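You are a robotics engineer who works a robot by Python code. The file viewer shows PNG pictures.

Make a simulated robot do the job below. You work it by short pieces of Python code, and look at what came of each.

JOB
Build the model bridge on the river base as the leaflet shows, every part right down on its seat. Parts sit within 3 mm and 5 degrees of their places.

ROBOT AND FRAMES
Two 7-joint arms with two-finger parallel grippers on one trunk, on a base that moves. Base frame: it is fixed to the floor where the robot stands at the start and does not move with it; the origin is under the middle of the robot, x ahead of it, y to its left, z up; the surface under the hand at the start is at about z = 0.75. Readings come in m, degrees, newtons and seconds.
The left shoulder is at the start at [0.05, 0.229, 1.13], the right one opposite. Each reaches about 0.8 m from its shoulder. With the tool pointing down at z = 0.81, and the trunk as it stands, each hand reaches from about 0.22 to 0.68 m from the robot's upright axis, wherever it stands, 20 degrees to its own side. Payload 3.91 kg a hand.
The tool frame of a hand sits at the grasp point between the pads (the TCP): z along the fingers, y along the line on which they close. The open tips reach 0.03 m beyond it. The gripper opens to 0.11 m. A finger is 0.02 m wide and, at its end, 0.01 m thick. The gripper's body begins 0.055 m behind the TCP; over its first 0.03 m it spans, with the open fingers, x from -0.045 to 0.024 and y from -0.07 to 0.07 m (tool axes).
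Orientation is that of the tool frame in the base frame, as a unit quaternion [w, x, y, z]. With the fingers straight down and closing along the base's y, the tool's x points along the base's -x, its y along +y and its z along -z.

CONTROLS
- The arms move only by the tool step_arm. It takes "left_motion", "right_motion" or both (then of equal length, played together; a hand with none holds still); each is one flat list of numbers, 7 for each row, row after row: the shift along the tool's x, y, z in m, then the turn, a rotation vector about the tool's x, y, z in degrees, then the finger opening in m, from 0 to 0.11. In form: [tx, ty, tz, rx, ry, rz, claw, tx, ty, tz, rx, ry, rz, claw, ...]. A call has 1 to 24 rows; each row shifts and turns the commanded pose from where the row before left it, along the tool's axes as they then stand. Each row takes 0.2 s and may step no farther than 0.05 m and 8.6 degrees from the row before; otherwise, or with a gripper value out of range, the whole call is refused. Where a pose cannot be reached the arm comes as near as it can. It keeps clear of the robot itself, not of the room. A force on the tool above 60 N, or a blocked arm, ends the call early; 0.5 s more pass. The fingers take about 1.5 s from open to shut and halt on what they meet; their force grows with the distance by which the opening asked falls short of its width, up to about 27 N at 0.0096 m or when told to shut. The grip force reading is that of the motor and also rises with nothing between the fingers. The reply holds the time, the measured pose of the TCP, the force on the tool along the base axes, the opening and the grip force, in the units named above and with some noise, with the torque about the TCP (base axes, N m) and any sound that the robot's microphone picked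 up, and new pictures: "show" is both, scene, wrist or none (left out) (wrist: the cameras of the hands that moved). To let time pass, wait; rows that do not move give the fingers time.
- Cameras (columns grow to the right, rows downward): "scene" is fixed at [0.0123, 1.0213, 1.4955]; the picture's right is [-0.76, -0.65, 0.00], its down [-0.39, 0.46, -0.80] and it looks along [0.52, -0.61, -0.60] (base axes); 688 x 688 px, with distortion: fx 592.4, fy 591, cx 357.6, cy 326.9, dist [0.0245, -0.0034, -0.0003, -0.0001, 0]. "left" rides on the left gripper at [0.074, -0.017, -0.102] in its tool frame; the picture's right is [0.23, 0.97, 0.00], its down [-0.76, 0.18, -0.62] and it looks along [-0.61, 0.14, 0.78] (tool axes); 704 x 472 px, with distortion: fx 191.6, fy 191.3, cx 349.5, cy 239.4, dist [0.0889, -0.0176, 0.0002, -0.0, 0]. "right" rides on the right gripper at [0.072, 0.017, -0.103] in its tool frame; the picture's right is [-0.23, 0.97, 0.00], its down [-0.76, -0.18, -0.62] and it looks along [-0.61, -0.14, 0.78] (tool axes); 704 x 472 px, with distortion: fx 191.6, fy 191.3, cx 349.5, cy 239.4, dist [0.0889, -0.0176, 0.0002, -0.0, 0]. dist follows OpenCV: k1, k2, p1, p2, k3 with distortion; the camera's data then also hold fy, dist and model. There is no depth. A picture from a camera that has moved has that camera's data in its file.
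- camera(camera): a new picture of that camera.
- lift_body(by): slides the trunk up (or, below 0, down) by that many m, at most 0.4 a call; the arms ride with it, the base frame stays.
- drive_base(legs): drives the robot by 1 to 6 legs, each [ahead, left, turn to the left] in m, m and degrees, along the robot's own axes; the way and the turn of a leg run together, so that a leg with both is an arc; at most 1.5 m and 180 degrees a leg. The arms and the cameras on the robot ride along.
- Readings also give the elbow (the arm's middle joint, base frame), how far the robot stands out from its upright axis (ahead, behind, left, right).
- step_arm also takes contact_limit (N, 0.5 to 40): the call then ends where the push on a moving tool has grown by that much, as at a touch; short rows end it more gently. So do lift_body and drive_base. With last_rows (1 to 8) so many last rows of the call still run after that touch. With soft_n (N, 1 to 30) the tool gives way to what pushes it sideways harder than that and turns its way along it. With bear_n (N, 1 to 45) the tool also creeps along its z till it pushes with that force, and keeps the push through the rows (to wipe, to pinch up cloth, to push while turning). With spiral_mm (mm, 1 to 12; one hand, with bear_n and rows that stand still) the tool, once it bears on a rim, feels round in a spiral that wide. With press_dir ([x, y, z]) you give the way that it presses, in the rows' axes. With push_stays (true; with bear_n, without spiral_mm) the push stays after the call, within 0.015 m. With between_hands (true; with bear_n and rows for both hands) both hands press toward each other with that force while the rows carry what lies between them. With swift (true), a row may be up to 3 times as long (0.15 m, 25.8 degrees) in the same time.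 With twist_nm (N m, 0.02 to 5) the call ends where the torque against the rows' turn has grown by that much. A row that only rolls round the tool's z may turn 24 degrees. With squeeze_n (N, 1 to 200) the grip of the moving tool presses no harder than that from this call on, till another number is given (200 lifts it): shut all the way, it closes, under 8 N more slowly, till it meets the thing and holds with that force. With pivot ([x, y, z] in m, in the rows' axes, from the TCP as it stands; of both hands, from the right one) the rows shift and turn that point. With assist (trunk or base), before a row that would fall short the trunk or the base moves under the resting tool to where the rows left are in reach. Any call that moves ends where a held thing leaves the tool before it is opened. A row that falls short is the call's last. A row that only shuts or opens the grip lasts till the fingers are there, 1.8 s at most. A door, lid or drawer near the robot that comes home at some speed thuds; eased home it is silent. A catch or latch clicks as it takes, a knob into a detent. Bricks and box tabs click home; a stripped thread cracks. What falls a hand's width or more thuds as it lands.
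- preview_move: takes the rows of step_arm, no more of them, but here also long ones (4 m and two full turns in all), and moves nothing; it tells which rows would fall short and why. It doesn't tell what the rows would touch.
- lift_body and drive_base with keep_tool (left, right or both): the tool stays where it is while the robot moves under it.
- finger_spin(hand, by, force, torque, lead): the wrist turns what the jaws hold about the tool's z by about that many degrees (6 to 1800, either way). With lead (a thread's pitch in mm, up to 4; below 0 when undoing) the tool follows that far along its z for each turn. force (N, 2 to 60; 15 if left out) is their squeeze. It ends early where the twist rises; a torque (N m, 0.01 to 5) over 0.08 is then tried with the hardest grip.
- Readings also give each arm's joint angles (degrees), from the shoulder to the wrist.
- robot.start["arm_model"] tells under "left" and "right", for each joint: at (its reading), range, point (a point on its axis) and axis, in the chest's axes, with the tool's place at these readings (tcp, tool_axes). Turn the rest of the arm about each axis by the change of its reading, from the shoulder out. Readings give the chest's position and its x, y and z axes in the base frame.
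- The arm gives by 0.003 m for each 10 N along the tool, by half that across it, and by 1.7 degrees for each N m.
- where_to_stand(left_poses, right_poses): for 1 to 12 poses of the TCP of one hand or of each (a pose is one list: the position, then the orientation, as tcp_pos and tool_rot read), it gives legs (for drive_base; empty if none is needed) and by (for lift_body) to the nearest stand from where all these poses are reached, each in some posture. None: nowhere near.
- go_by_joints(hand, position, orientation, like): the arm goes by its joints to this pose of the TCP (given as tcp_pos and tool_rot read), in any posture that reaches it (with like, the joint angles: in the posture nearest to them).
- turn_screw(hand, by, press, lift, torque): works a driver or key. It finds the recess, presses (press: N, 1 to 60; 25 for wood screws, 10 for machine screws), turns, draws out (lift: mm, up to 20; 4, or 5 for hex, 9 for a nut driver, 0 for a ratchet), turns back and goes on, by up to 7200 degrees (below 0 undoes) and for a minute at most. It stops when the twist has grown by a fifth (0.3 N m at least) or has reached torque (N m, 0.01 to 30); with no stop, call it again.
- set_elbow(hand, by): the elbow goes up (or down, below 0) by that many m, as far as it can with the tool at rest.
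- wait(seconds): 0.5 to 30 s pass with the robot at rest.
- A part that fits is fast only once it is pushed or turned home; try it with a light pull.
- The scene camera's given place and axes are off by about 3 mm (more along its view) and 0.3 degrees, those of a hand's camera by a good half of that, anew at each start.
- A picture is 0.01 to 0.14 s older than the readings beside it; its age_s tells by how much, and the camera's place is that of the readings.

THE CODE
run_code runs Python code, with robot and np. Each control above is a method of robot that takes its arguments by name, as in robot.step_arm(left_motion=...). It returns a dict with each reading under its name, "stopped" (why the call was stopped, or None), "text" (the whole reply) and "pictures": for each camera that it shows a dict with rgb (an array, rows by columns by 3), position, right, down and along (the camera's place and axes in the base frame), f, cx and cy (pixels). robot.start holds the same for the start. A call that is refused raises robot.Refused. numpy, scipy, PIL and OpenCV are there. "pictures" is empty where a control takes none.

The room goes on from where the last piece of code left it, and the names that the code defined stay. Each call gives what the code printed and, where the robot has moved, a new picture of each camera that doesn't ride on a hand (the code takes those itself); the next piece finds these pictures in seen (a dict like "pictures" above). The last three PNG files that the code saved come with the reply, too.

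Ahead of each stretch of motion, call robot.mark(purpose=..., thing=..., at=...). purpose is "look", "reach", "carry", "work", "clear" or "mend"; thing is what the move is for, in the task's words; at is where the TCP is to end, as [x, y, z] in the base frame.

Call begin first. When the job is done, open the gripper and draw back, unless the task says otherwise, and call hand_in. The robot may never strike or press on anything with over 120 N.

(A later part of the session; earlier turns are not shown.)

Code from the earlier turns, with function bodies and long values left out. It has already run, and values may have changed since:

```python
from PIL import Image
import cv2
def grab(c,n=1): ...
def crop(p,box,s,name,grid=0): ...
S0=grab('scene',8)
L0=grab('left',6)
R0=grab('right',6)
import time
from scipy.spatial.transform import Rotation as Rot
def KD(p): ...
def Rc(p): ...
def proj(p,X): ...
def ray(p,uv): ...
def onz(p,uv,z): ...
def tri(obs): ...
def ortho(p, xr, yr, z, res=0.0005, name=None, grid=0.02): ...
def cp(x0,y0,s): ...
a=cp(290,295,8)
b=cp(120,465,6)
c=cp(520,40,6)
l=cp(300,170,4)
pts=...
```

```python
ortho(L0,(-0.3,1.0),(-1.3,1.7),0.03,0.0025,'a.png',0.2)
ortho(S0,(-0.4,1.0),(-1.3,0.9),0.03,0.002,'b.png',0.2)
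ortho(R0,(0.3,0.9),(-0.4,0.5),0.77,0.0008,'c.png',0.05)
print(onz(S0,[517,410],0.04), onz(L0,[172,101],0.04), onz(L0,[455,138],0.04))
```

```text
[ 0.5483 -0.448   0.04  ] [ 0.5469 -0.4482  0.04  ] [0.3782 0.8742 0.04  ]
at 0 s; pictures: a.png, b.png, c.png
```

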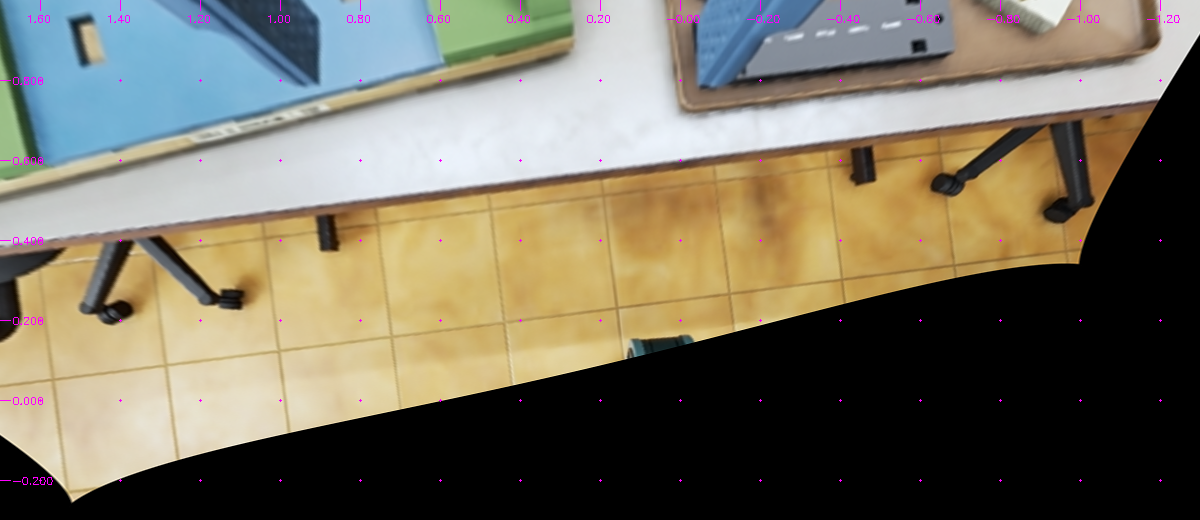

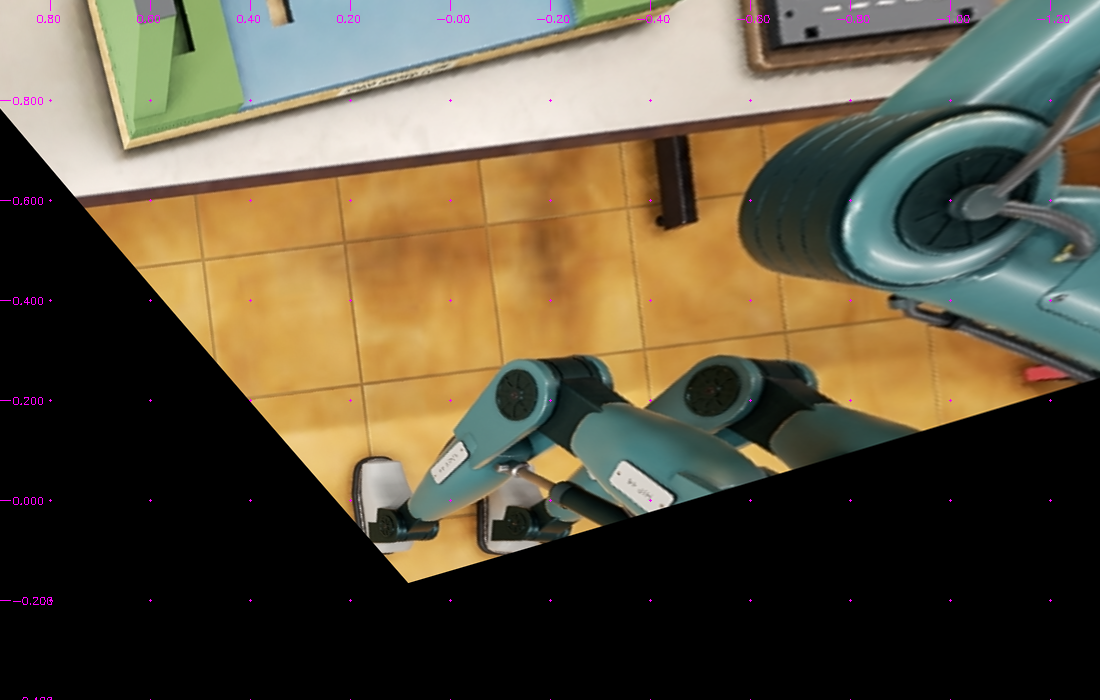

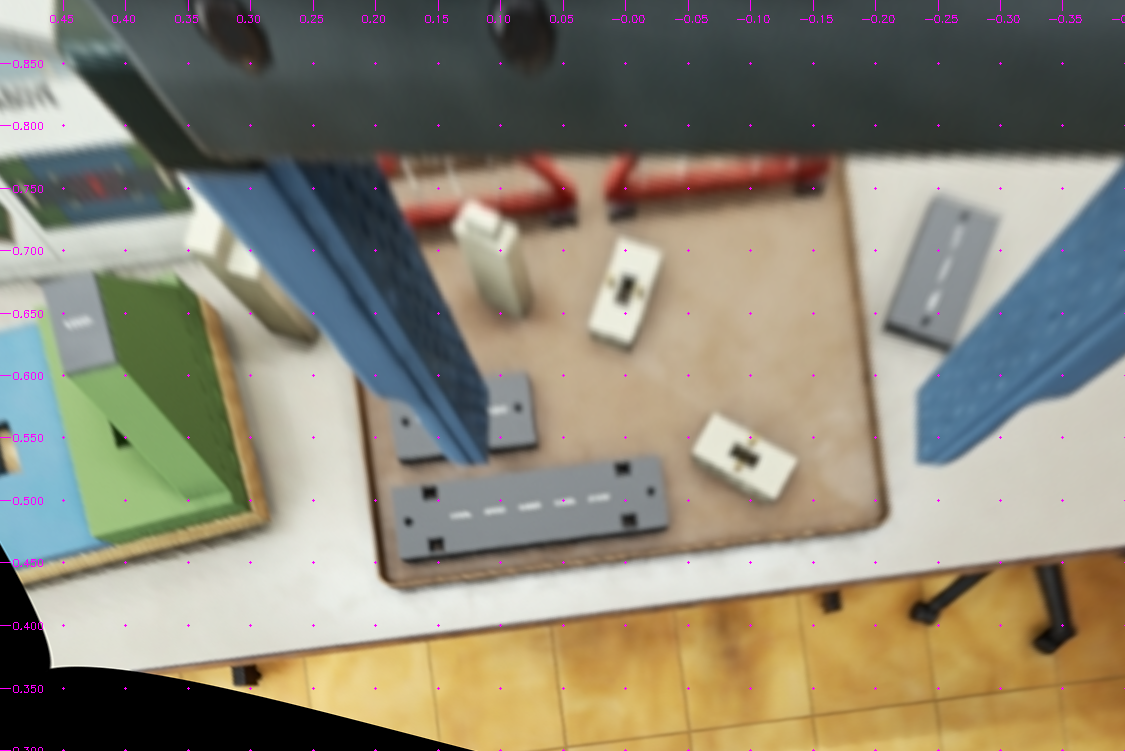

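```python
for i in range(6):
    r=robot.camera(camera='left'); p=r['pictures']['left']; print(p['position'],p['along'],r.get('left_tcp_pos'),r.get('left_tool_rot'))
print(r['text'])
b2=cp(300,235,9); c2=cp(350,190,9); rc=cp(260,90,4); sb=cp(295,185,5)
print('base bottom',tri([(S0,b(735,973)),(L0,l(1170,92))]))
for k,o in {
 'long L near':[(S0,sb(832,780)),(R0,rc(843,148))],
 'long L far':[(S0,sb(702,738)),(R0,rc(840,277))],
 'long hole L':[(S0,sb(778,742)),(R0,rc(816,223))],
 'long hole R':[(S0,sb(973,522)),(R0,rc(410,373))],
 'sq Ln':[(S0,sb(846,735)),(R0,rc(767,192))],
 'sq Lf':[(S0,sb(753,699)),(R0,rc(769,285))],
 'sq Rn':[(S0,sb(1000,557)),(R0,rc(435,321))],
 'short hole L':[(S0,sb(613,668)),(R0,rc(797,384))],
 'short hole R':[(S0,sb(714,568)),(R0,rc(619,441))],
 'cap1 nl':[(S0,c2(712,790)),(R0,rc(528,548))],
 'cap1 nr':[(S0,c2(826,750)),(R0,rc(470,543))],
 'cap1 fr':[(S0,c2(660,618)),(R0,rc(448,640))],
 'cap1 fl':[(S0,c2(550,655)),(R0,rc(505,643))],
 }.items():
    print(k,*tri(o))
def height(p,uvb,uvt,z0):
    B=onz(p,uvb,z0); zs=np.linspace(z0,z0+0.15,1501); e=np.linalg.norm(proj(p,np.c_[np.full(1501,B[0]),np.full(1501,B[1]),zs])-uvt,axis=1); return B,zs[e.argmin()]-z0,e.min()
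zt=0.76
print('abut',height(S0,b2(118,433),b2(105,208),zt),height(S0,b2(297,495),b2(297,275),zt),height(S0,b2(388,435),b2(387,168),zt))
print('pier far',height(S0,c2(243,345),c2(245,155),zt),height(S0,c2(290,360),c2(295,168),zt),height(S0,c2(355,300),c2(362,115),zt))
print('pier near',height(S0,c2(362,885),c2(368,678),zt+.003),height(S0,c2(392,918),c2(402,718),zt+.003),height(S0,c2(540,895),c2(552,688),zt+.003))
print('brace',onz(S0,[c2(82,383),c2(172,364),c2(253,457),c2(162,477),c2(137,382),c2(195,444)],zt+0.007))
```

```text
[0.2773 0.3016 1.1495] [ 0.6071  0.1424 -0.7818] None None
[0.2773 0.3016 1.1495] [ 0.6071  0.1424 -0.7818] None None
[0.2773 0.3016 1.1495] [ 0.6071  0.1424 -0.7818] None None
[0.2773 0.3016 1.1495] [ 0.6071  0.1424 -0.7818] None None
[0.2773 0.3016 1.1495] [ 0.6071  0.1424 -0.7818] None None
[0.2773 0.3016 1.1495] [ 0.6071  0.1424 -0.7818] None None
taken
base bottom (array([0.3557, 0.8345, 0.754 ]), [array([2.9, 2.5]), array([-1. ,  2.3])])
long L near [0.4578 0.1827 0.7659] [array([1. , 0.6]), array([0.3, 1.4])]
long L far [0.5148 0.1914 0.764 ] [array([0.6, 0.5]), array([0.2, 0.8])]
long hole L [0.487  0.1763 0.7662] [array([1.2, 0.8]), array([0.3, 1.6])]
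long hole R [ 0.5126 -0.0203  0.764 ] [array([1.1, 0.7]), array([0.5, 1.3])]
sq Ln [0.4685 0.1537 0.7656] [array([1.4, 0.9]), array([0.4, 1.9])]
sq Lf [0.5107 0.1588 0.7663] [array([1.2, 0.9]), array([0.4, 1.6])]
sq Rn [ 0.4885 -0.0026  0.7646] [array([1.2, 0.7]), array([0.5, 1.5])]
short hole L [0.5677 0.1785 0.7659] [array([1., 1.]), array([0.3, 1.4])]
short hole R [0.5794 0.0877 0.7649] [array([0.9, 0.8]), array([0.3, 1.1])]
cap1 nl [0.6424 0.0308 0.7654] [array([0.9, 1.1]), array([0.3, 1.2])]
cap1 nr [ 0.6307 -0.0043  0.7653] [array([1.1, 1.2]), array([0.4, 1.4])]
cap1 fr [ 0.7047 -0.031   0.7668] [array([0.3, 0.5]), array([0.1, 0.5])]
cap1 fl [0.7137 0.007  0.7692] [array([0.2, 0.4]), array([0.1, 0.4])]
abut (array([0.8406, 0.2136, 0.76  ]), np.float64(0.06620000000000004), np.float64(0.08497483465376066)) (array([0.7863, 0.2052, 0.76  ]), np.float64(0.06410000000000005), np.float64(0.7473138817630861)) (array([0.7876, 0.1694, 0.76  ]), np.float64(0.07810000000000006), np.float64(0.4276001597234391))
pier far (array([ 0.9002, -0.0923,  0.76  ]), np.float64(0.061000000000000054), np.float64(0.23157574581003781)) (array([ 0.8837, -0.094 ,  0.76  ]), np.float64(0.0615), np.float64(0.031698928553219874)) (array([ 0.893 , -0.1368,  0.76  ]), np.float64(0.06000000000000005), np.float64(0.04828828062955373))
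pier near (array([0.6896, 0.1193, 0.763 ]), np.float64(0.06030000000000002), np.float64(0.23083417030499281)) (array([0.6746, 0.1263, 0.763 ]), np.float64(0.05810000000000004), np.float64(0.15048156341684332)) (array([0.6528, 0.0939, 0.763 ]), np.float64(0.06030000000000002), np.float64(0.1198542800523114))
brace [[ 0.9122 -0.033   0.767 ]
 [ 0.8999 -0.059   0.767 ]
 [ 0.8465 -0.0307  0.767 ]
 [ 0.8586 -0.0049  0.767 ]
 [ 0.9005 -0.0439  0.767 ]
 [ 0.8639 -0.0259  0.767 ]]
at 0 s; pictures: none, as the robot has not moved
```

```python
def q2R(q): return Rot.from_quat([q[1],q[2],q[3],q[0]]).as_matrix()
def R2q(R):
    x,y,z,w=Rot.from_matrix(R).as_quat(); return [float(w),float(x),float(y),float(z)]
for i in range(3):
    r=robot.wait(seconds=0.5)
    for h in ['left','right']:
        p=robot.camera(camera=h)['pictures'][h]
        R=q2R(r[h+'_tool_rot']); t=np.array(r[h+'_tcp_pos'])
        print(h,t,r[h+'_tool_rot'],p['position'],R.T@(p['position']-t),Rot.from_matrix(R.T@Rc(p).T).as_rotvec(degrees=True))
print(r['text'])
import inspect
print([m for m in dir(robot) if not m.startswith('_')])
```

```text
left [0.3488 0.3182 1.0477] [0.0, -0.001, 1.0, 0.0] [0.2773 0.3016 1.1494] [ 0.0715 -0.0165 -0.1017] [-32.5575 -25.7926  73.8964]
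right [ 0.4165 -0.0269  1.0639] [0.0, 0.0, 1.0, 0.0] [ 0.3436 -0.0094  1.1666] [ 0.0729  0.0175 -0.1027] [-27.3579 -34.5848  98.7916]
left [0.3488 0.3182 1.0477] [0.0, -0.001, 1.0, 0.0] [0.2773 0.3016 1.1495] [ 0.0715 -0.0165 -0.1018] [-32.5504 -25.7995  73.8929]
right [ 0.4165 -0.0269  1.064 ] [0.0, 0.0, 1.0, 0.0] [ 0.3436 -0.0094  1.1666] [ 0.0729  0.0175 -0.1026] [-27.3579 -34.5848  98.7916]
left [0.3488 0.3182 1.0477] [0.0, -0.001, 1.0, 0.0] [0.2773 0.3016 1.1495] [ 0.0715 -0.0165 -0.1018] [-32.5533 -25.8026  73.8925]
right [ 0.4165 -0.0269  1.064 ] [0.0, 0.0, 1.0, 0.0] [ 0.3436 -0.0094  1.1666] [ 0.0729  0.0175 -0.1026] [-27.3635 -34.5856  98.7842]
time: 1.5
left_tcp_pos: [0.3488, 0.3182, 1.0477]
left_tool_rot: [0.0, -0.001, 1.0, 0.0]
left_force: [-0.2, 0.9, -0.2]
left_mean force: [0.6, -0.05, -0.16]
left_moment: [0.0, -0.02, 0.0]
left_width: 0.1099
left_gripper_force: 0.0
left_joint angles: [71.6, 70.7, -46.6, 122.1, 99.1, -115.2, 51.1]
left_elbow: [0.1656, 0.5192, 1.1081]
right_tcp_pos: [0.4165, -0.0269, 1.064]
right_tool_rot: [0.0, 0.0, 1.0, 0.0]
right_force: [0.0, -0.3, 0.2]
right_mean force: [0.16, 0.23, 0.32]
right_moment: [-0.03, 0.01, -0.03]
right_width: 0.1101
right_gripper_force: 0.1
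right_joint angles: [89.2, 15.9, -66.3, 96.7, -87.9, 113.4, -98.9]
right_elbow: [0.3529, -0.2955, 1.1311]
trunk travel left (down, up): [-0.35, 0.153]
robot x, y, heading: [0.0019, -0.0002, -0.1]
stands out: [0.461, 0.295, 0.587, 0.36]
chest position: [0.0005, 0.0, 1.1303]
chest axes: [[1.0, 0.0, 0.0], [0.0, 1.0, 0.0], [0.0, 0.0, 1.0]]
['Refused', 'start']
at 2 s; pictures: scene
```

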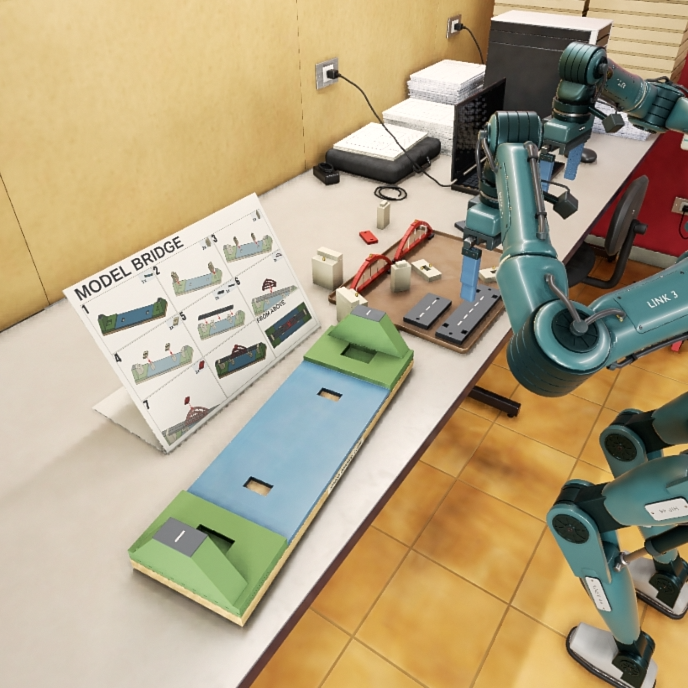

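```python
src=r'''
from scipy.optimize import least_squares
from scipy.spatial import ConvexHull
from scipy.ndimage import map_coordinates, gaussian_filter
def box(x0,x1,y0,y1,z0,z1):
    return np.array([[x,y,z] for z in (z0,z1) for x,y in ((x0,y0),(x1,y0),(x1,y1),(x0,y1))],float)
def loop(P): return [(P[i],P[(i+1)%len(P)]) for i in range(len(P))]
def rect(x0,x1,y0,y1,z): return loop(np.array([[x0,y0,z],[x1,y0,z],[x1,y1,z],[x0,y1,z]],float))
def bedges(B,bottom=True,top=True,vert=True):
    return (loop(B[4:]) if top else [])+([(B[i],B[i+4]) for i in range(4)] if vert else [])+(loop(B[:4]) if bottom else [])
def circ(x,y,z,r,n=8):
    a=np.arange(n)*2*np.pi/n; r=r/np.cos(np.pi/n)**0.5
    return loop(np.c_[x+r*np.cos(a),y+r*np.sin(a),np.full(n,z)])
def geom(t,D):
    S=[];E=[]
    if t=='base':
        W,L=D['bW'],D['bL']; S.append(box(-W,W,-L,L,0,D['zw']))
        E+=rect(-W,W,-L,L,D['zwood'])
        for s in (1,-1):
            B=box(-W,W,s*D['ub'],s*L,D['zw'],D['zb']); S.append(B); E+=loop(B[4:])+[(B[0],B[1])]
            a,b=D['rt'],D['rb']
            Rm=np.array([[-b,s*D['ur'],D['zb']],[b,s*D['ur'],D['zb']],[b,s*L,D['zb']],[-b,s*L,D['zb']],[-a,s*D['ur'],D['zr']],[a,s*D['ur'],D['zr']],[a,s*L,D['zr']],[-a,s*L,D['zr']]])
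            S.append(Rm); E+=bedges(Rm,bottom=False)
            E+=rect(-D['psx'],D['psx'],s*(D['up']-D['psy']),s*(D['up']+D['psy']),D['zw'])
            e=rect(-D['asx'],D['asx'],s*D['uas'],s*D['ur'],D['zb']); E+=[e[0],e[1],e[3]]
        E+=[(np.array([W,-D['ub'],D['zw']]),np.array([W,D['ub'],D['zw']]))]
    elif t=='abut':
        x,y=D['ax'],D['ay']
        B=box(-x,x,-y,y,0,D['ah']); Wl=box(-x,x,-y,-y+D['awt'],D['ah'],D['ah2']); S+=[B,Wl]
        yw=-y+D['awt']; h=D['ah']
        E+=bedges(B,top=False)+bedges(Wl,bottom=False)
        e=rect(-x,x,yw,y,h); E+=e
    elif t=='pier':
        B=box(-D['px'],D['px'],-D['py'],D['py'],0,D['ph']); T=box(-D['tx'],D['tx'],-D['ty'],D['ty'],D['ph'],D['ph']+D['th'])
        S+=[B,T]; E+=bedges(B)+bedges(T,bottom=False,vert=False)
    elif t=='cap':
        B=box(-D['cx'],D['cx'],-D['cy'],D['cy'],0,D['ch']); S+=[B]; E+=bedges(B)+rect(-D['csx'],D['csx'],-D['csy'],D['csy'],D['ch'])
    elif t=='short':
        B=box(-D['dx'],D['dx'],-D['sy'],D['sy'],0,D['dh']); S+=[B]; E+=bedges(B)
        for s in (1,-1): E+=circ(0,s*D['shy'],D['dh'],D['hr'])
    elif t=='long':
        B=box(-D['dx'],D['dx'],-D['ly'],D['ly'],0,D['dh']); S+=[B]; E+=bedges(B)
        for s in (1,-1):
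            E+=circ(0,s*D['lhy'],D['dh'],D['hr'])
            for q in (1,-1): E+=rect(q*D['qx']-D['qa'],q*D['qx']+D['qa'],s*D['qy']-D['qb'],s*D['qy']+D['qb'],D['dh'])
    elif t=='brace':
        B=box(-D['rx'],D['rx'],-D['ry'],D['ry'],0,D['rh']); S+=[B]; E+=bedges(B)
        for s in (1,-1): E+=circ(s*D['rhx'],0,D['rh'],D['rhr'])
    elif t in GEOM: return GEOM[t](D)
    return S,np.array(E)
GEOM={}
def opose(o,V):
    R=Rot.from_euler('xyz',[V.get(o+'.r',0),V.get(o+'.p',0),V[o+'.a']],degrees=True).as_matrix()
    return R,np.array([V[o+'.x'],V[o+'.y'],V[o+'.z']])
def setobj(o,t,x,y,z,a):
    TY[o]=t
    for k,v in zip('xyzarp',(x,y,z,a,0,0)): V[o+'.'+k]=float(v)
def cam(v,VV=None):
    VV=VV or V; c=v['cam']; R=v['Rg']
    dr=np.array([VV[c+'.r'+k] for k in 'xyz']); dt=np.array([VV[c+'.t'+k] for k in 'xyz'])
    R2=Rot.from_rotvec(np.radians(dr)).as_matrix()@R
    p=dict(v); p['position']=v['pg']+R.T@dt
    n=v.get('name')
    if n+'.dx' in VV:
        p['position']=p['position']+np.array([VV[n+'.d'+k] for k in 'xyz'])
        R2=R2@Rot.from_rotvec(np.radians([VV[n+'.w'+k] for k in 'xyz'])).as_matrix().T
    p['right'],p['down'],p['along']=R2
    p['f']=v['f']*(1+VV.get(c+'.f',0)); p['fy']=v['fy']*(1+VV.get(c+'.f',0)); p['cx']=v['cx']+VV.get(c+'.cx',0); p['cy']=v['cy']+VV.get(c+'.cy',0)
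    return p
def mkview(name,c,p,r,objs):
    v=dict(p); v['name']=name; v['cam']=c; v['Rg']=Rc(p); v['pg']=np.array(p['position']); v['objs']=list(objs); v['rd']=r; v['held']=[]; v['occ']=[]; v['mask']=[]
    v['g']=np.stack([gaussian_filter(p['rgb'][...,i].astype(float),0.5) for i in range(3)])
    if c!='scene':
        v['Rt']=(MOUNT[c][0]@v['Rg']).T; v['tt']=v['pg']-v['Rt']@MOUNT[c][1]; v['w']=r[c+'_width']
    VW[name]=v; return v
def oworld(o,v,VV):
    R,t=opose(o,VV)
    if o in v['held']: return v['Rt']@R, v['Rt']@t+v['tt']
    return R,t
def hand_solids(R,t,w,m=0.0015):
    S=[box(-0.047,0.027,-0.075,0.075,-0.09,-0.053)]
    for s in (1,-1):
        S.append(box(-0.01-m,0.01+m,s*(w/2-m*0.3),s*(w/2+0.010+m),-0.06,0.03+m)); S.append(box(-0.01-m,0.01+m,s*(w/2),s*(w/2+0.017),-0.06,0.003))
    return [B@R.T+t for B in S]
def blocked(C,X,solids,eps=0.0006):
    bl=np.zeros(len(X),bool); d=X-C; Ln=np.linalg.norm(d,axis=1); 
    for B in solids:
        eq=ConvexHull(B).equations; n=eq[:,:3]; off=eq[:,3]+0.0002
        a=n@C+off; bb=d@n.T
        with np.errstate(divide='ignore',invalid='ignore'): t=-a/bb
        t0=np.where(bb<0,t,-np.inf).max(1); t1=np.where(bb>0,t,np.inf).min(1)
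        t0=np.maximum(t0,0); t1=np.minimum(t1,1)
        bl|=((t1-t0)*Ln>eps)
    return bl
def solids_of(v,VV):
    S=[]
    for o in v['objs']+v['occ']:
        R,t=oworld(o,v,VV); S+=[B@R.T+t for B in geom(TY[o],VV)[0]]
    if v['cam']!='scene':
        S+=hand_solids(v['Rt'],v['tt'],v['w'])
    else:
        for h in ('left','right'):
            S+=hand_solids(q2R(v['rd'][h+'_tool_rot']),np.array(v['rd'][h+'_tcp_pos']),v['rd'][h+'_width'],0.004)
    return S
def samples(v,o,VV,S,step=3.0):
    p=cam(v,VV); R,t=oworld(o,v,VV); E=geom(TY[o],VV)[1]@R.T+t
    uv=proj(p,E); idx=[];ts=[]
    for i in range(len(E)):
        if (uv[i]<-5000).any(): Lp=90
        else: Lp=np.linalg.norm(uv[i,1]-uv[i,0])
        Lw=np.linalg.norm(E[i,1]-E[i,0])
        if Lw<0.0045 and Lp>=1.5 and abs((E[i,1]-E[i,0])@R[:,2])<1e-4: tt=np.array([0.5])
        elif Lp<5: continue
        else:
            n=int(min(max(1,(Lp-4)/step),30)); tt=(2+(np.arange(n)+.5)/n*(Lp-4))/Lp
        idx+=[i]*len(tt); ts+=list(tt)
    idx=np.array(idx,int); ts=np.array(ts)
    if len(idx)==0: return idx,ts,np.zeros((0,2)),np.zeros((0,2))
    X=E[idx,0]+(E[idx,1]-E[idx,0])*ts[:,None]
    u=proj(p,X); dE=E[idx,1]-E[idx,0]; dE/=np.linalg.norm(dE,axis=1,keepdims=True); tg=proj(p,X+dE*1e-4)-u; tg/=np.linalg.norm(tg,axis=1,keepdims=True)+1e-12
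    h,w=v['rgb'].shape[:2]
    ok=(u[:,0]>5)&(u[:,0]<w-6)&(u[:,1]>5)&(u[:,1]<h-6)&~blocked(p['position'],X,S)
    for poly in v['mask']:
        ok&=np.array([cv2.pointPolygonTest(np.float32(poly),(float(a),float(b)),False)<0 for a,b in u])
    if v['cam']=='left': ok&=u[:,1]<np.interp(u[:,0],[0,130,175,350,500,545,704],[300,270,232,262,288,340,340])-3
    if v['cam']=='right': ok&=u[:,1]<np.interp(u[:,0],[0,145,200,350,540,575,704],[350,350,293,268,243,290,300])-3
    return idx[ok],ts[ok],u[ok],tg[ok]
def measure(v,o,VV,S,rad,thr=5):
    idx,ts,u,tg=samples(v,o,VV,S)
    if len(idx)==0: return None
    nr=np.c_[-tg[:,1],tg[:,0]]; s=np.arange(-rad-1,rad+1.01,0.25)
    prof=0
    for k in (-1,0,1):
        q=u[:,None,:]+nr[:,None,:]*s[None,:,None]+tg[:,None,:]*k*0.8
        prof=prof+np.stack([map_coordinates(v['g'][c],[q[...,1],q[...,0]],order=1,mode='nearest') for c in range(3)],-1)/3
    g=np.linalg.norm(prof[:,4:]-prof[:,:-4],axis=-1)/1.732; s2=s[2:-2]
    g=gaussian_filter(g,(0,1.0),mode='nearest')
    pk=np.zeros_like(g,bool); pk[:,1:-1]=(g[:,1:-1]>=g[:,:-2])&(g[:,1:-1]>g[:,2:])
    sc=np.where(pk,np.sqrt(g)*np.exp(-0.5*(s2/(rad*0.6))**2),0)*(g>thr); j=sc.argmax(1); ar=np.arange(len(j)); ok=sc[ar,j]>0
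    j=np.clip(j,1,len(s2)-2); a,b,c=g[ar,j-1],g[ar,j],g[ar,j+1]
    d=s2[j]+0.25*0.5*(a-c)/np.minimum(a-2*b+c,-1e-6)
    wt=np.clip(b/25,0.25,1)
    return dict(v=v,o=o,idx=idx[ok],ts=ts[ok],q=(u+nr*d[:,None])[ok],n=nr[ok],w=wt[ok])
def resid(m,VV,cache):
    v,o=m['v'],m['o']
    if v['name'] not in cache: cache[v['name']]=cam(v,VV)
    if ('g',TY[o]) not in cache: cache['g',TY[o]]=geom(TY[o],VV)[1]
    R,t=oworld(o,v,VV); E=cache['g',TY[o]]
    X=E[m['idx'],0]+(E[m['idx'],1]-E[m['idx'],0])*m['ts'][:,None]
    return ((proj(cache[v['name']],X@R.T+t)-m['q'])*m['n']).sum(1)
def fit(views,free,rads=(3,2,1.5),objs=None,show=True,extra=None):
    # free: {name: sigma} or {name:(mean,sigma)}
    names=list(free); pri=np.array([free[k][0] if isinstance(free[k],tuple) else V[k] for k in names]); sig=np.array([free[k][1] if isinstance(free[k],tuple) else free[k] for k in names])
    for rad in rads:
        M=[]
        for n in views:
            v=VW[n]; S=solids_of(v,V)
            for o in v['objs']:
                if objs and o not in objs: continue
                m=measure(v,o,V,S,rad)
                if m and len(m['idx']): M.append(m)
        def f(x):
            VV=dict(V); VV.update(zip(names,pri+x*sig)); cache={}
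            rs=[]
            for m in M:
                r=resid(m,VV,cache)/0.5; r=np.sign(r)*np.sqrt(np.log1p(r*r)); rs.append(r*m['w']*0.6)
            if extra: rs.append(np.atleast_1d(extra(VV)))
            return np.concatenate(rs+[x])
        x0=(np.array([V[k] for k in names])-pri)/sig
        sol=least_squares(f,x0,max_nfev=15,diff_step=None,x_scale=1.0,jac=lambda x:numjac(f,x))
        V.update(zip(names,map(float,pri+sol.x*sig)))
    sd=np.sqrt(np.diag(np.linalg.inv(sol.jac.T@sol.jac)))*sig
    if show:
        cache={}; print('; '.join(f"{m['v']['name']}/{m['o']} n{len(m['idx'])} {np.median(np.abs(resid(m,V,cache))):.2f}" for m in M))
        print(', '.join((f'{k}={V[k]:.2f}±{s:.2f}' if (k[-2:] in('.a','.r','.p') or k[-3:-1] in('.r','.w','.c')) else f'{k}={V[k]*1000:.1f}±{s*1000:.1f}') for k,s in zip(names,sd)))
    return M
def numjac(f,x):
    f0=f(x); J=np.empty((len(f0),len(x)))
    for i in range(len(x)):
        y=x.copy(); y[i]+=1e-4; J[:,i]=(f(y)-f0)/1e-4
    return J
def overlay(n,name,objs=None,boxx=None,s=None,pad=15,dots=True):
    v=VW[n]; S=solids_of(v,V); U=[samples(v,o,V,S,2.0)[2] for o in (objs or v['objs'])]; U=np.concatenate(U)
    h,w=v['rgb'].shape[:2]
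    if boxx is None: boxx=(int(max(0,U[:,0].min()-pad)),int(max(0,U[:,1].min()-pad)),int(min(w,U[:,0].max()+pad)),int(min(h,U[:,1].max()+pad)))
    x0,y0,x1,y1=boxx; s=s or max(1,min(10,int(min(1300/(x1-x0),1000/(y1-y0)))))
    c=cv2.resize(v['rgb'][y0:y1,x0:x1],None,fx=s,fy=s,interpolation=cv2.INTER_CUBIC)
    if dots:
        for a,b in U: cv2.circle(c,(int(round((a-x0+.5)*s-.5)),int(round((b-y0+.5)*s-.5))),1,(255,0,255),-1)
    Image.fromarray(c).save(name); print(name,'box',boxx,'s',s)
def fo(o,sx=0.01,sa=5,z=None):
    d={o+'.x':sx,o+'.y':sx,o+'.a':sa}
    if z: d[o+'.z']=z
    return d
def fc(c):
    st,sr=(0.004,0.3) if c=='scene' else (0.002,0.2)
    d={c+'.t'+k:(0.,st) for k in 'xyz'}; d.update({c+'.r'+k:(0.,sr) for k in 'xyz'}); return d
'''
open('lib1.py','w').write(src); exec(src)
V={};TY={};VW={}
for c_ in ('scene','left','right'):
    for k in 'xyz': V[c_+'.t'+k]=0.; V[c_+'.r'+k]=0.
r0=r
MOUNT={}
for h,p in (('left',L0),('right',R0)):
    R=q2R(r0[h+'_tool_rot']); R=R; MOUNT[h]=(R.T@Rc(p).T, R.T@(p['position']-np.array(r0[h+'_tcp_pos'])))
V.update(bW=0.0885,bL=0.2785,zwood=0.015,zw=0.031,zb=0.040,ub=0.170,ur=0.246,rt=0.0285,rb=0.079,zr=0.109,psx=0.0205,psy=0.0103,up=0.1095,asx=0.029,uas=0.205,
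 ax=0.0275,ay=0.0185,ah=0.066,ah2=0.078,awt=0.017,px=0.0195,py=0.0095,ph=0.061,tx=0.01,ty=0.005,th=0.008,cx=0.038,cy=0.019,ch=0.011,csx=0.011,csy=0.006,
 dx=0.0285,dh=0.011,sy=0.056,shy=0.046,hr=0.004,ly=0.109,lhy=0.099,qx=0.0212,qy=0.079,qa=0.0055,qb=0.006,rx=0.03,ry=0.0145,rh=0.007,rhx=0.021,rhr=0.004)
setobj('base','base',0.5108,0.5855,0.752,13.9)
mkview('S0','scene',S0,r0,['base']); mkview('L0','left',L0,r0,['base']); mkview('R0','right',R0,r0,['base'])
def ptsres(VV):
    out=[]
    for k,o in pts.items():
        ob=[(cam(VW['S0' if p is S0 else 'L0' if p is L0 else 'R0'],VV),uv) for p,uv in o]
        X=tri(ob)[0]; out+=[proj(p,X)-uv for p,uv in ob]
    return np.concatenate(out)/0.4
names=list({**fc('scene'),**fc('left'),**fc('right')}.items())
sg=np.array([v[1] for k,v in names])
def f(x):
    VV=dict(V); VV.update(zip([k for k,v in names],x*sg)); return np.r_[ptsres(VV),x]
sol=least_squares(f,np.zeros(18)); V.update(zip([k for k,v in names],sol.x*sg)); print(sol.x, np.abs(ptsres(V)*0.4).mean())
Rb,tb=opose('base',V)
for k,o in pts.items():
    ob=[(cam(VW['S0' if p is S0 else 'L0' if p is L0 else 'R0']),uv) for p,uv in o]
    print(k,Rb.T@(tri(ob)[0]-tb))
```

```text
[ 0.5325  0.2447  0.2347 -0.1402 -0.7722  1.0931  0.6177  0.8494 -0.5088  0.0545 -0.3045 -0.0888 -0.4789 -0.3931  0.6588  0.5062  0.1432 -0.4084] 0.10615369228605524
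rampR no [-0.0307 -0.2792  0.1098]
rampR ni [-0.0319 -0.247   0.1106]
bankR ni [-0.0911 -0.1713  0.0415]
bankR no [-0.0909 -0.2792  0.0417]
bankR fi [ 0.0847 -0.1706  0.0426]
sockR ni [-0.0315 -0.206   0.0431]
sockR fi [ 0.0264 -0.2055  0.0434]
pierR ni [-0.0235 -0.1011  0.0333]
pierR fi [ 0.0168 -0.1006  0.0334]
pierR fo [ 0.0169 -0.1212  0.0333]
pierR no [-0.0238 -0.1213  0.0336]
pierL ni [-0.0257  0.0983  0.0362]
pierL fi [0.0149 0.0984 0.0355]
pierL fo [0.0154 0.1182 0.0343]
pierL no [-0.025   0.1182  0.0342]
sockL ni [-0.0343  0.2024  0.0449]
sockL fi [0.0229 0.2026 0.0462]
rampL ni [-0.0337  0.2437  0.1118]
rampL no [-0.0347  0.2758  0.113 ]
rampL fi [0.0226 0.2443 0.1135]
rampL fo [0.0219 0.2766 0.1138]
bankL ni [-0.0922  0.1673  0.0425]
bankL fi [0.0817 0.1681 0.0448]
bankL no [-0.0939  0.275   0.0444]
at 2 s; pictures: none, as the robot has not moved
```

```python
V['base.x']+=-0.004*np.cos(np.radians(14))+0.0015*np.sin(np.radians(14)); V['base.y']+=-0.004*np.sin(np.radians(14))-0.0015*np.cos(np.radians(14)); V['base.a']+=0.4
V.update(zw=0.034,zb=0.043,zr=0.111,zwood=0.025,bL=0.2775,ub=0.169,ur=0.2455,uas=0.204,bW=0.088)
BD=['bW','bL','zwood','zw','zb','ub','ur','rt','rb','zr','psx','psy','up','asx','uas']
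CAMS={**fc('scene'),**fc('left'),**fc('right')}
M=fit(['S0','L0','R0'],{**CAMS,**fo('base'),**{k:0.004 for k in BD}},rads=(4,3,2,1.5))
overlay('S0','a.png'); overlay('L0','b.png'); overlay('R0','c.png')
```

```text
S0/base n472 0.13; L0/base n274 0.15; R0/base n207 0.10
scene.tx=3.5±2.7, scene.ty=0.0±2.3, scene.tz=-0.3±3.1, scene.rx=-0.02±0.11, scene.ry=-0.18±0.14, scene.rz=0.26±0.15, left.tx=1.4±1.5, left.ty=0.9±1.5, left.tz=0.8±1.5, left.rx=0.01±0.14, left.ry=-0.03±0.15, left.rz=-0.04±0.12, right.tx=-1.0±1.6, right.ty=-0.0±1.6, right.tz=0.1±1.6, right.rx=0.05±0.15, right.ry=0.08±0.13, right.rz=-0.04±0.13, base.x=507.4±1.9, base.y=582.6±1.8, base.a=14.07±0.13, bW=88.3±0.3, bL=277.4±0.9, zwood=24.2±1.6, zw=33.7±1.5, zb=43.3±1.5, ub=168.9±0.6, ur=245.0±0.8, rt=27.4±0.4, rb=79.3±0.5, zr=112.3±1.4, psx=19.9±0.5, psy=10.2±0.3, up=109.2±0.5, asx=29.1±0.4, uas=203.3±0.7
a.png box (113, 289, 427, 630) s 2
b.png box (305, 183, 637, 286) s 3
c.png box (521, 47, 704, 229) s 5
at 2 s; pictures: a.png, b.png, c.png
```

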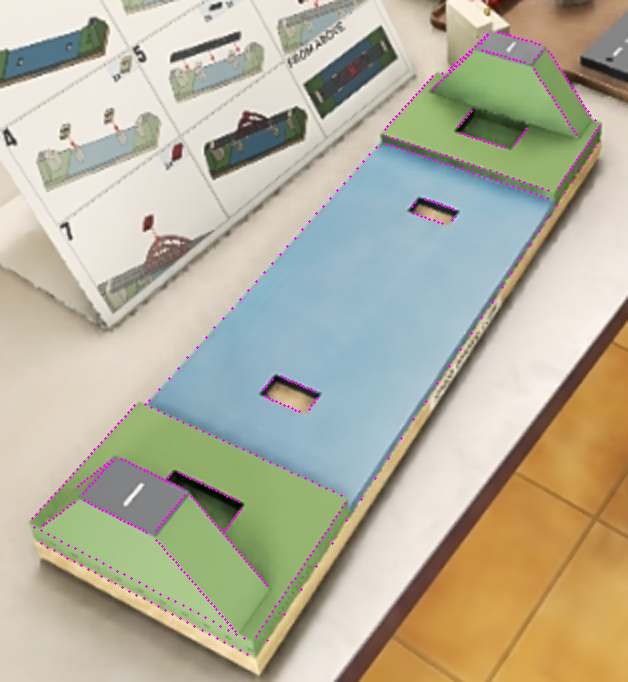

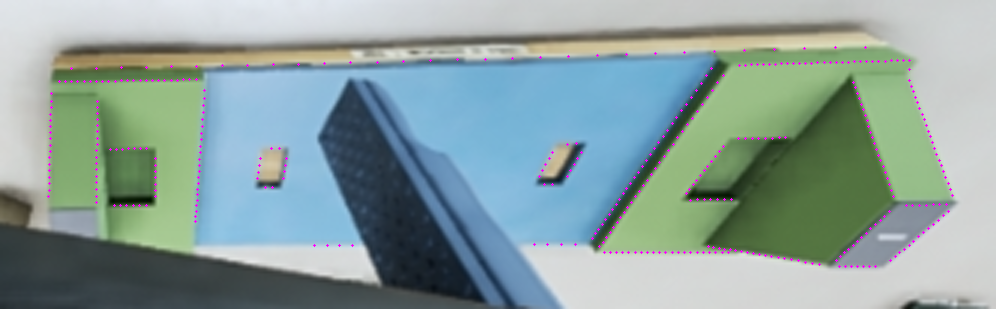

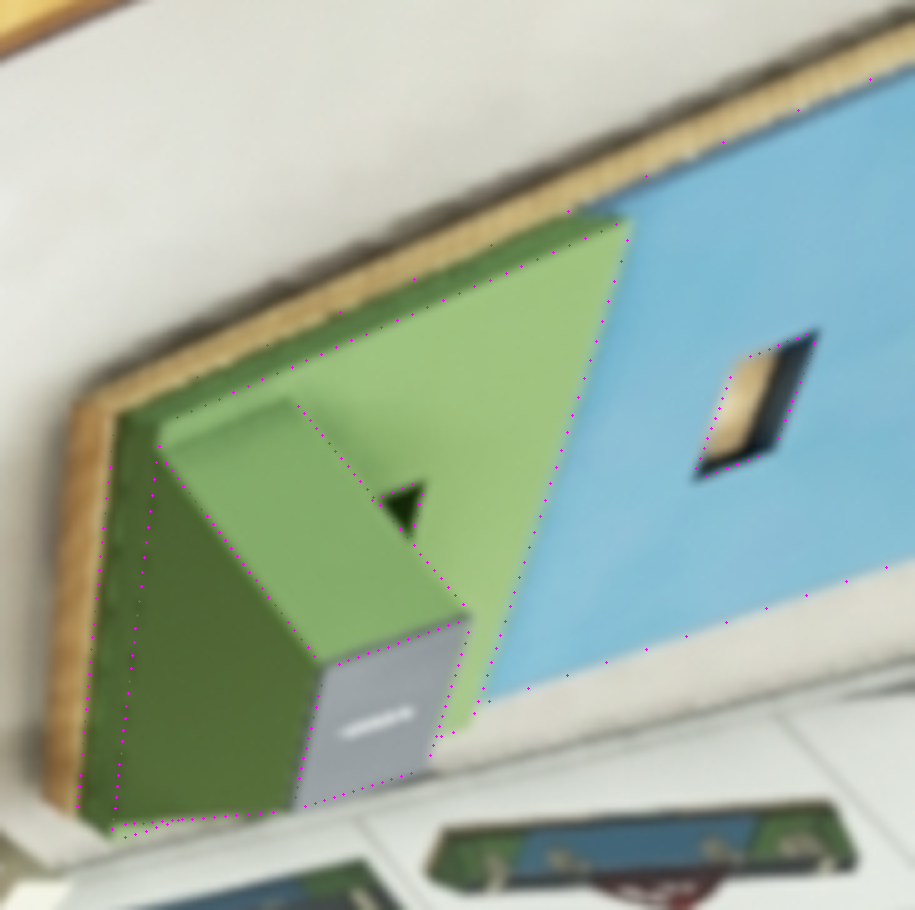

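```python
sc=cam(VW['S0']); rcam=cam(VW['R0']); lcam=cam(VW['L0'])
def from2(o,t,A,B,z,axis='y'):
    c_=(A+B)/2; d=B-A; a_=np.degrees(np.arctan2(d[1],d[0]))-(90 if axis=='y' else 0); setobj(o,t,c_[0],c_[1],z,a_); print(o,c_,round(a_,1),np.linalg.norm(d))
zT=0.752; zY=0.756
from2('long','long',tri([(sc,sb(973,522)),(rcam,rc(410,373))])[0],tri([(sc,sb(778,742)),(rcam,rc(816,223))])[0],zY)
from2('s1','short',tri([(sc,sb(714,568)),(rcam,rc(619,441))])[0],tri([(sc,sb(613,668)),(rcam,rc(797,384))])[0],zY)
from2('s2','short',onz(rcam,rc(137,721),zT+.011),onz(rcam,rc(131,632),zT+.011),zT)
q=onz(rcam,[rc(528,548),rc(470,543),rc(448,640),rc(505,643)],zY+.011); from2('c1','cap',(q[0]+q[1])/2,(q[2]+q[3])/2,zY,'x')
q=onz(rcam,[rc(230,402),rc(217,460),rc(348,493),rc(364,438)],zY+.011); from2('c2','cap',(q[0]+q[1])/2,(q[2]+q[3])/2,zY,'x')
q=onz(sc,[c2(195,444),c2(137,382)],zT+.007); from2('br','brace',q[0],q[1],zT,'x')
q=onz(sc,[b2(200,104),b2(152,140),b2(340,200),b2(387,168)],zT+.079); print(q)
q2=onz(sc,[b2(105,208),b2(297,275)],zT+.066); print(q2)
from2('A1','abut',(q[3]+q2[1])/2,(q[0]+q2[0])/2,zT,'x')
q=onz(sc,[b2(325,488),b2(465,612)],zT+.079); q2=onz(sc,[b2(478,482),b2(612,602)],zT+.066); print(q,q2)
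from2('A2','abut',(q[0]+q2[0])/2,(q[1]+q2[1])/2,zT,'x')
q=onz(sc,[c2(245,155),c2(295,168),c2(362,115)],zT+.062); print(q)
from2('P1','pier',(q[0]+q[1])/2,q[2]+(q[0]-q[1])/2,zT,'x')
q=onz(sc,[c2(368,678),c2(402,718),c2(552,688)],zY+.062); print(q)
from2('P2','pier',(q[0]+q[1])/2,q[2]+(q[0]-q[1])/2,zY,'x')
VW['S0']['objs']=['base','long','s1','c1','br','A1','A2','P1','P2']
VW['R0']['objs']=['base','long','s1','s2','c1','c2','P2','A2']
VW['L0']['objs']=['base','long','s1','s2','c2']
VW['S0']['mask']=[[(497,230),(560,230),(560,400),(505,330),(495,275)]]
overlay('S0','a.png',boxx=(300,190,520,360)); overlay('R0','b.png',boxx=(270,110,540,285)); overlay('L0','c.png',boxx=(30,140,330,270))
```

```text
long [0.4959 0.0751 0.769 ] 7.2 0.19614785542617735
s1 [0.5693 0.1296 0.7688] 7.0 0.09073454055266109
s2 [ 0.6912 -0.2619  0.763 ] 69.3 0.0908805938683635
c1 [ 0.67   -0.0014  0.767 ] -17.8 0.08125578425917407
c2 [ 0.537  -0.0975  0.767 ] 60.7 0.07771802912994034
br [ 0.8871 -0.0524  0.759 ] -26.0 0.041148103634251636
[[0.8478 0.1616 0.831 ]
 [0.8442 0.183  0.831 ]
 [0.7885 0.1741 0.831 ]
 [0.7904 0.1546 0.831 ]]
[[0.8455 0.1994 0.818 ]
 [0.7871 0.1918 0.818 ]]
A1 [0.8177 0.1768 0.8245] 7.2 0.05839158374528955
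[[0.7037 0.2729 0.831 ]
 [0.6468 0.2896 0.831 ]] [[0.6922 0.233  0.818 ]
 [0.637  0.2506 0.818 ]]
A2 [0.6699 0.2615 0.8245] 163.0 0.058593658599280375
[[ 0.9058 -0.1097  0.814 ]
 [ 0.8894 -0.1125  0.814 ]
 [ 0.8969 -0.1536  0.814 ]]
P1 [ 0.9013 -0.1317  0.814 ] -79.7 0.04178934584546143
[[0.6909 0.1065 0.818 ]
 [0.673  0.116  0.818 ]
 [0.6538 0.0805 0.818 ]]
P2 [0.6724 0.0935 0.818 ] -118.3 0.040327050602137426
a.png box (300, 190, 520, 360) s 5
b.png box (270, 110, 540, 285) s 4
c.png box (30, 140, 330, 270) s 4
at 2 s; pictures: a.png, b.png, c.png
```

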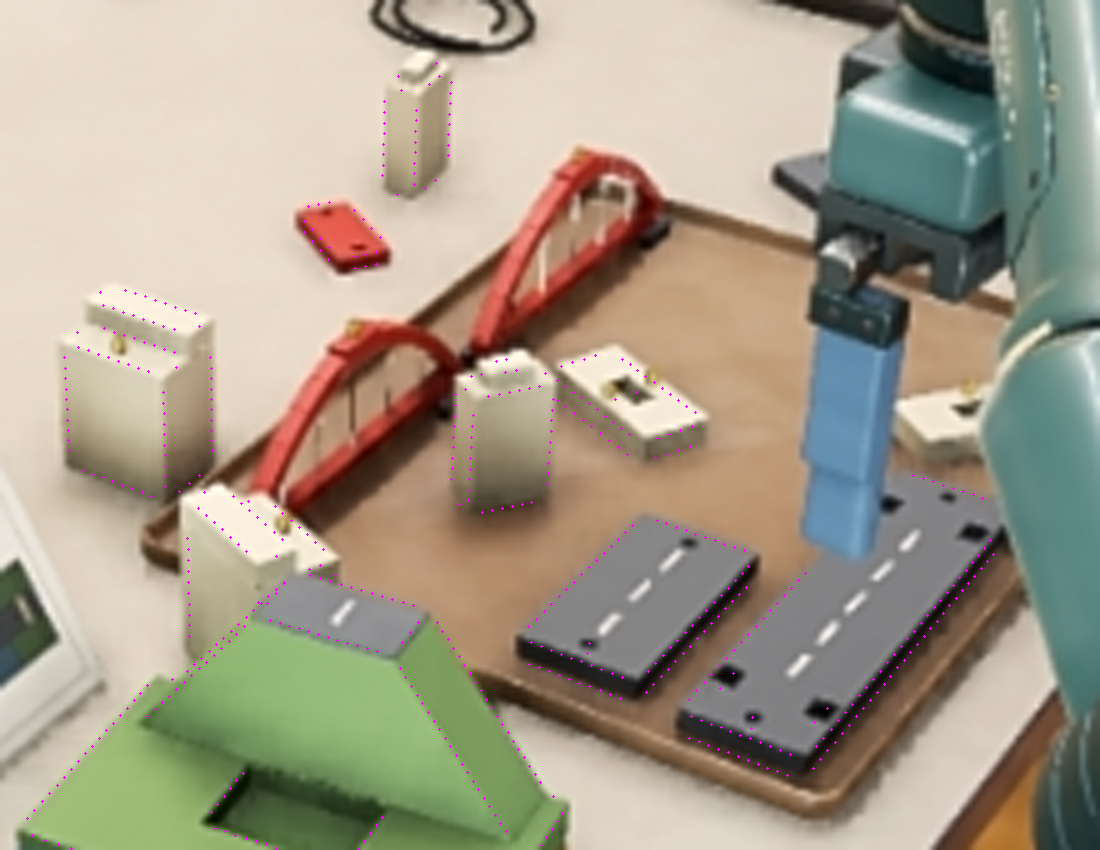

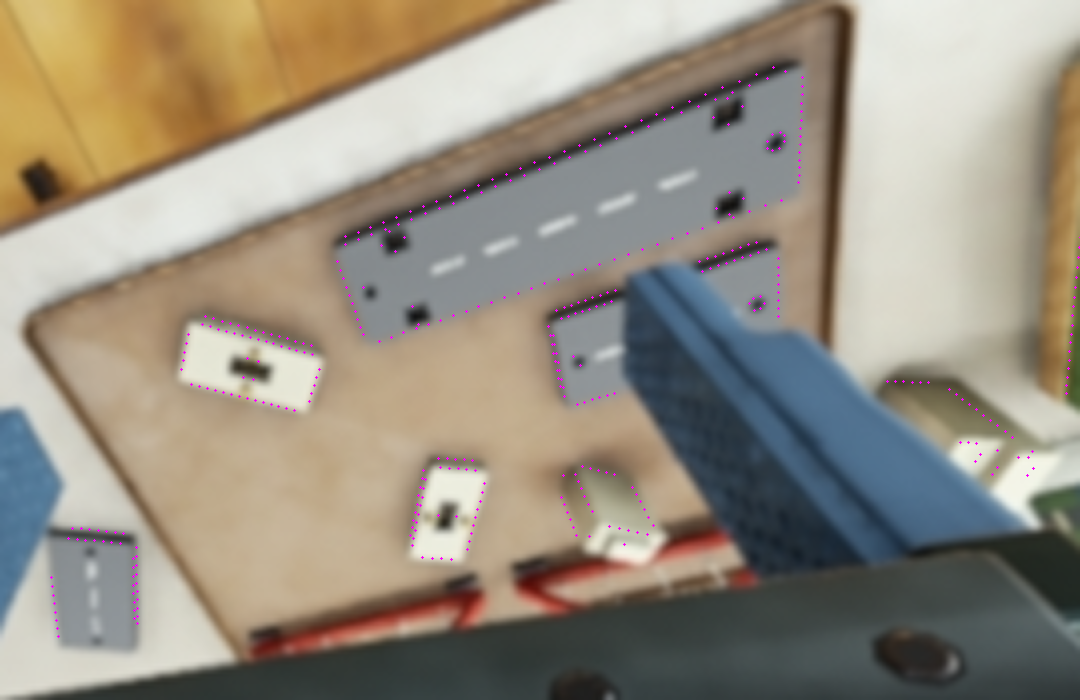

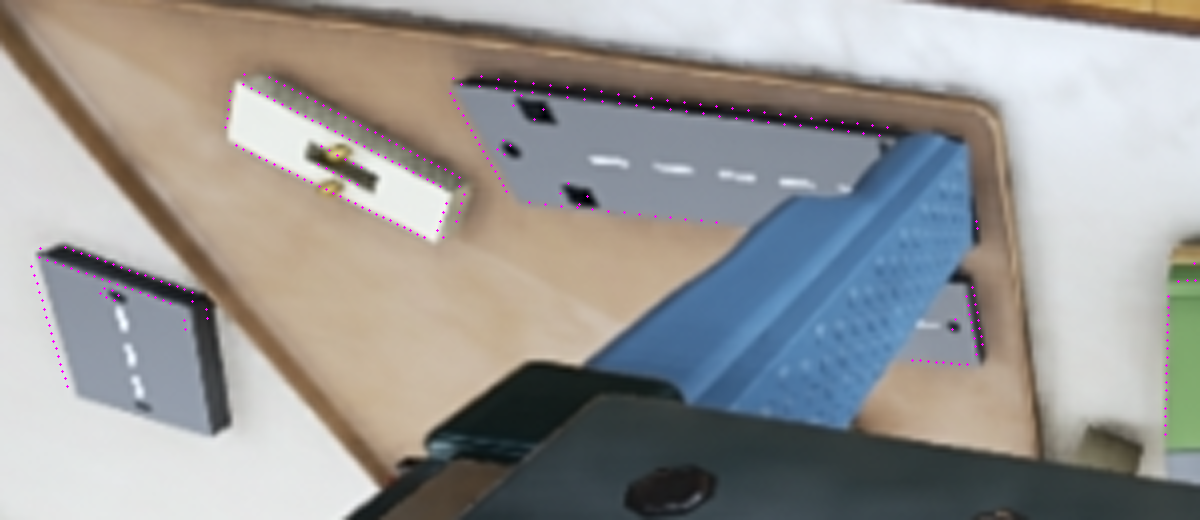

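```python
PARTS=['long','s1','s2','c1','c2','br','A1','A2','P1','P2']
DIM=['ax','ay','ah','ah2','awt','px','py','ph','tx','ty','th','cx','cy','ch','csx','csy','dx','dh','sy','shy','hr','ly','lhy','qx','qy','qa','qb','rx','ry','rh','rhx']
onT=['s2','br','A1','A2','P1']; onY=['long','s1','c1','c2','P2']
def same(VV): return np.array([VV[o+'.z']-VV[onT[0]+'.z'] for o in onT[1:]]+[VV[o+'.z']-VV[onY[0]+'.z'] for o in onY[1:]])/0.0001
fr={**CAMS,**fo('base'),**{k:0.003 for k in BD},**{k:0.002 for k in DIM}}
for o in PARTS: fr.update(fo(o,z=0.005))
t0=time.time(); M=fit(['S0','L0','R0'],fr,rads=(2.5,1.5,1.2),extra=same); print(time.time()-t0)
overlay('S0','a.png',boxx=(300,190,520,360)); overlay('R0','b.png',boxx=(270,110,540,285))
crop(S0,(340,210,440,300),11,'c.png',10)
```

```text
S0/base n469 0.12; S0/long n60 0.10; S0/s1 n48 0.10; S0/c1 n26 0.14; S0/br n15 0.15; S0/A1 n56 0.10; S0/A2 n26 0.20; S0/P1 n20 0.12; S0/P2 n31 0.34; L0/base n269 0.15; L0/long n84 0.19; L0/s1 n15 0.16; L0/s2 n42 0.09; L0/c2 n68 0.11; R0/base n205 0.10; R0/long n109 0.24; R0/s1 n41 0.12; R0/s2 n25 0.22; R0/c1 n29 0.24; R0/c2 n27 0.08; R0/P2 n19 0.22; R0/A2 n17 0.05
scene.tx=3.8±2.6, scene.ty=-0.5±2.1, scene.tz=0.3±2.8, scene.rx=0.01±0.10, scene.ry=-0.15±0.12, scene.rz=0.25±0.13, left.tx=1.8±1.4, left.ty=1.1±1.3, left.tz=0.1±1.1, left.rx=0.01±0.14, left.ry=0.16±0.09, left.rz=-0.00±0.09, right.tx=-1.6±1.5, right.ty=0.4±1.4, right.tz=1.0±1.3, right.rx=0.07±0.14, right.ry=0.09±0.12, right.rz=-0.02±0.11, base.x=508.2±1.6, base.y=582.1±1.6, base.a=14.08±0.12, bW=88.4±0.3, bL=277.6±0.7, zwood=23.3±1.1, zw=32.8±1.0, zb=42.5±1.0, ub=169.0±0.5, ur=245.1±0.7, rt=27.4±0.4, rb=79.4±0.5, zr=111.5±0.9, psx=19.9±0.5, psy=10.2±0.3, up=109.2±0.4, asx=29.2±0.4, uas=203.4±0.6, ax=29.1±0.6, ay=19.8±0.5, ah=67.6±1.0, ah2=79.1±1.0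, awt=18.7±1.1, px=19.8±0.7, py=10.0±0.7, ph=61.3±1.2, tx=10.0±2.0, ty=5.5±1.7, th=8.3±1.5, cx=38.3±0.4, cy=18.4±0.3, ch=12.4±0.7, csx=11.0±2.0, csy=5.4±0.7, dx=29.1±0.3, dh=11.8±0.5, sy=55.9±0.6, shy=45.3±1.3, hr=3.5±0.5, ly=109.0±0.8, lhy=97.8±1.0, qx=20.8±0.6, qy=77.6±0.8, qa=4.8±0.6, qb=6.0±0.6, rx=29.6±1.4, ry=14.7±0.9, rh=7.5±1.4, rhx=21.0±2.0, long.x=496.1±1.5, long.y=75.1±1.5, long.a=7.11±0.20, long.z=756.7±1.1, s1.x=569.6±1.6, s1.y=129.8±1.5, s1.a=7.11±0.54, s1.z=756.7±1.2, s2.x=691.1±2.1, s2.y=-260.6±2.2, s2.a=69.24±0.73, s2.z=753.0±1.2, c1.x=669.1±2.0, c1.y=-2.6±1.6, c1.a=-19.24±1.57, c1.z=756.7±1.2, c2.x=536.7±1.7, c2.y=-97.8±1.7, c2.a=60.65±0.80, c2.z=756.7±1.2, br.x=883.4±3.0, br.y=-47.9±2.9, br.a=-26.55±3.48, br.z=753.0±1.2, A1.x=814.9±2.2, A1.y=181.1±2.0, A1.a=6.96±1.53, A1.z=753.0±1.2, A2.x=668.5±1.7, A2.y=264.1±1.6, A2.a=163.63±1.79, A2.z=753.0±1.2, P1.x=899.5±3.0, P1.y=-129.0±3.5, P1.a=-76.13±2.32, P1.z=753.0±1.2, P2.x=672.1±2.0, P2.y=93.9±1.8, P2.a=-117.29±3.51, P2.z=756.7±1.2
25.611517906188965
a.png box (300, 190, 520, 360) s 5
b.png box (270, 110, 540, 285) s 4
at 2 s; pictures: a.png, b.png, c.png
```

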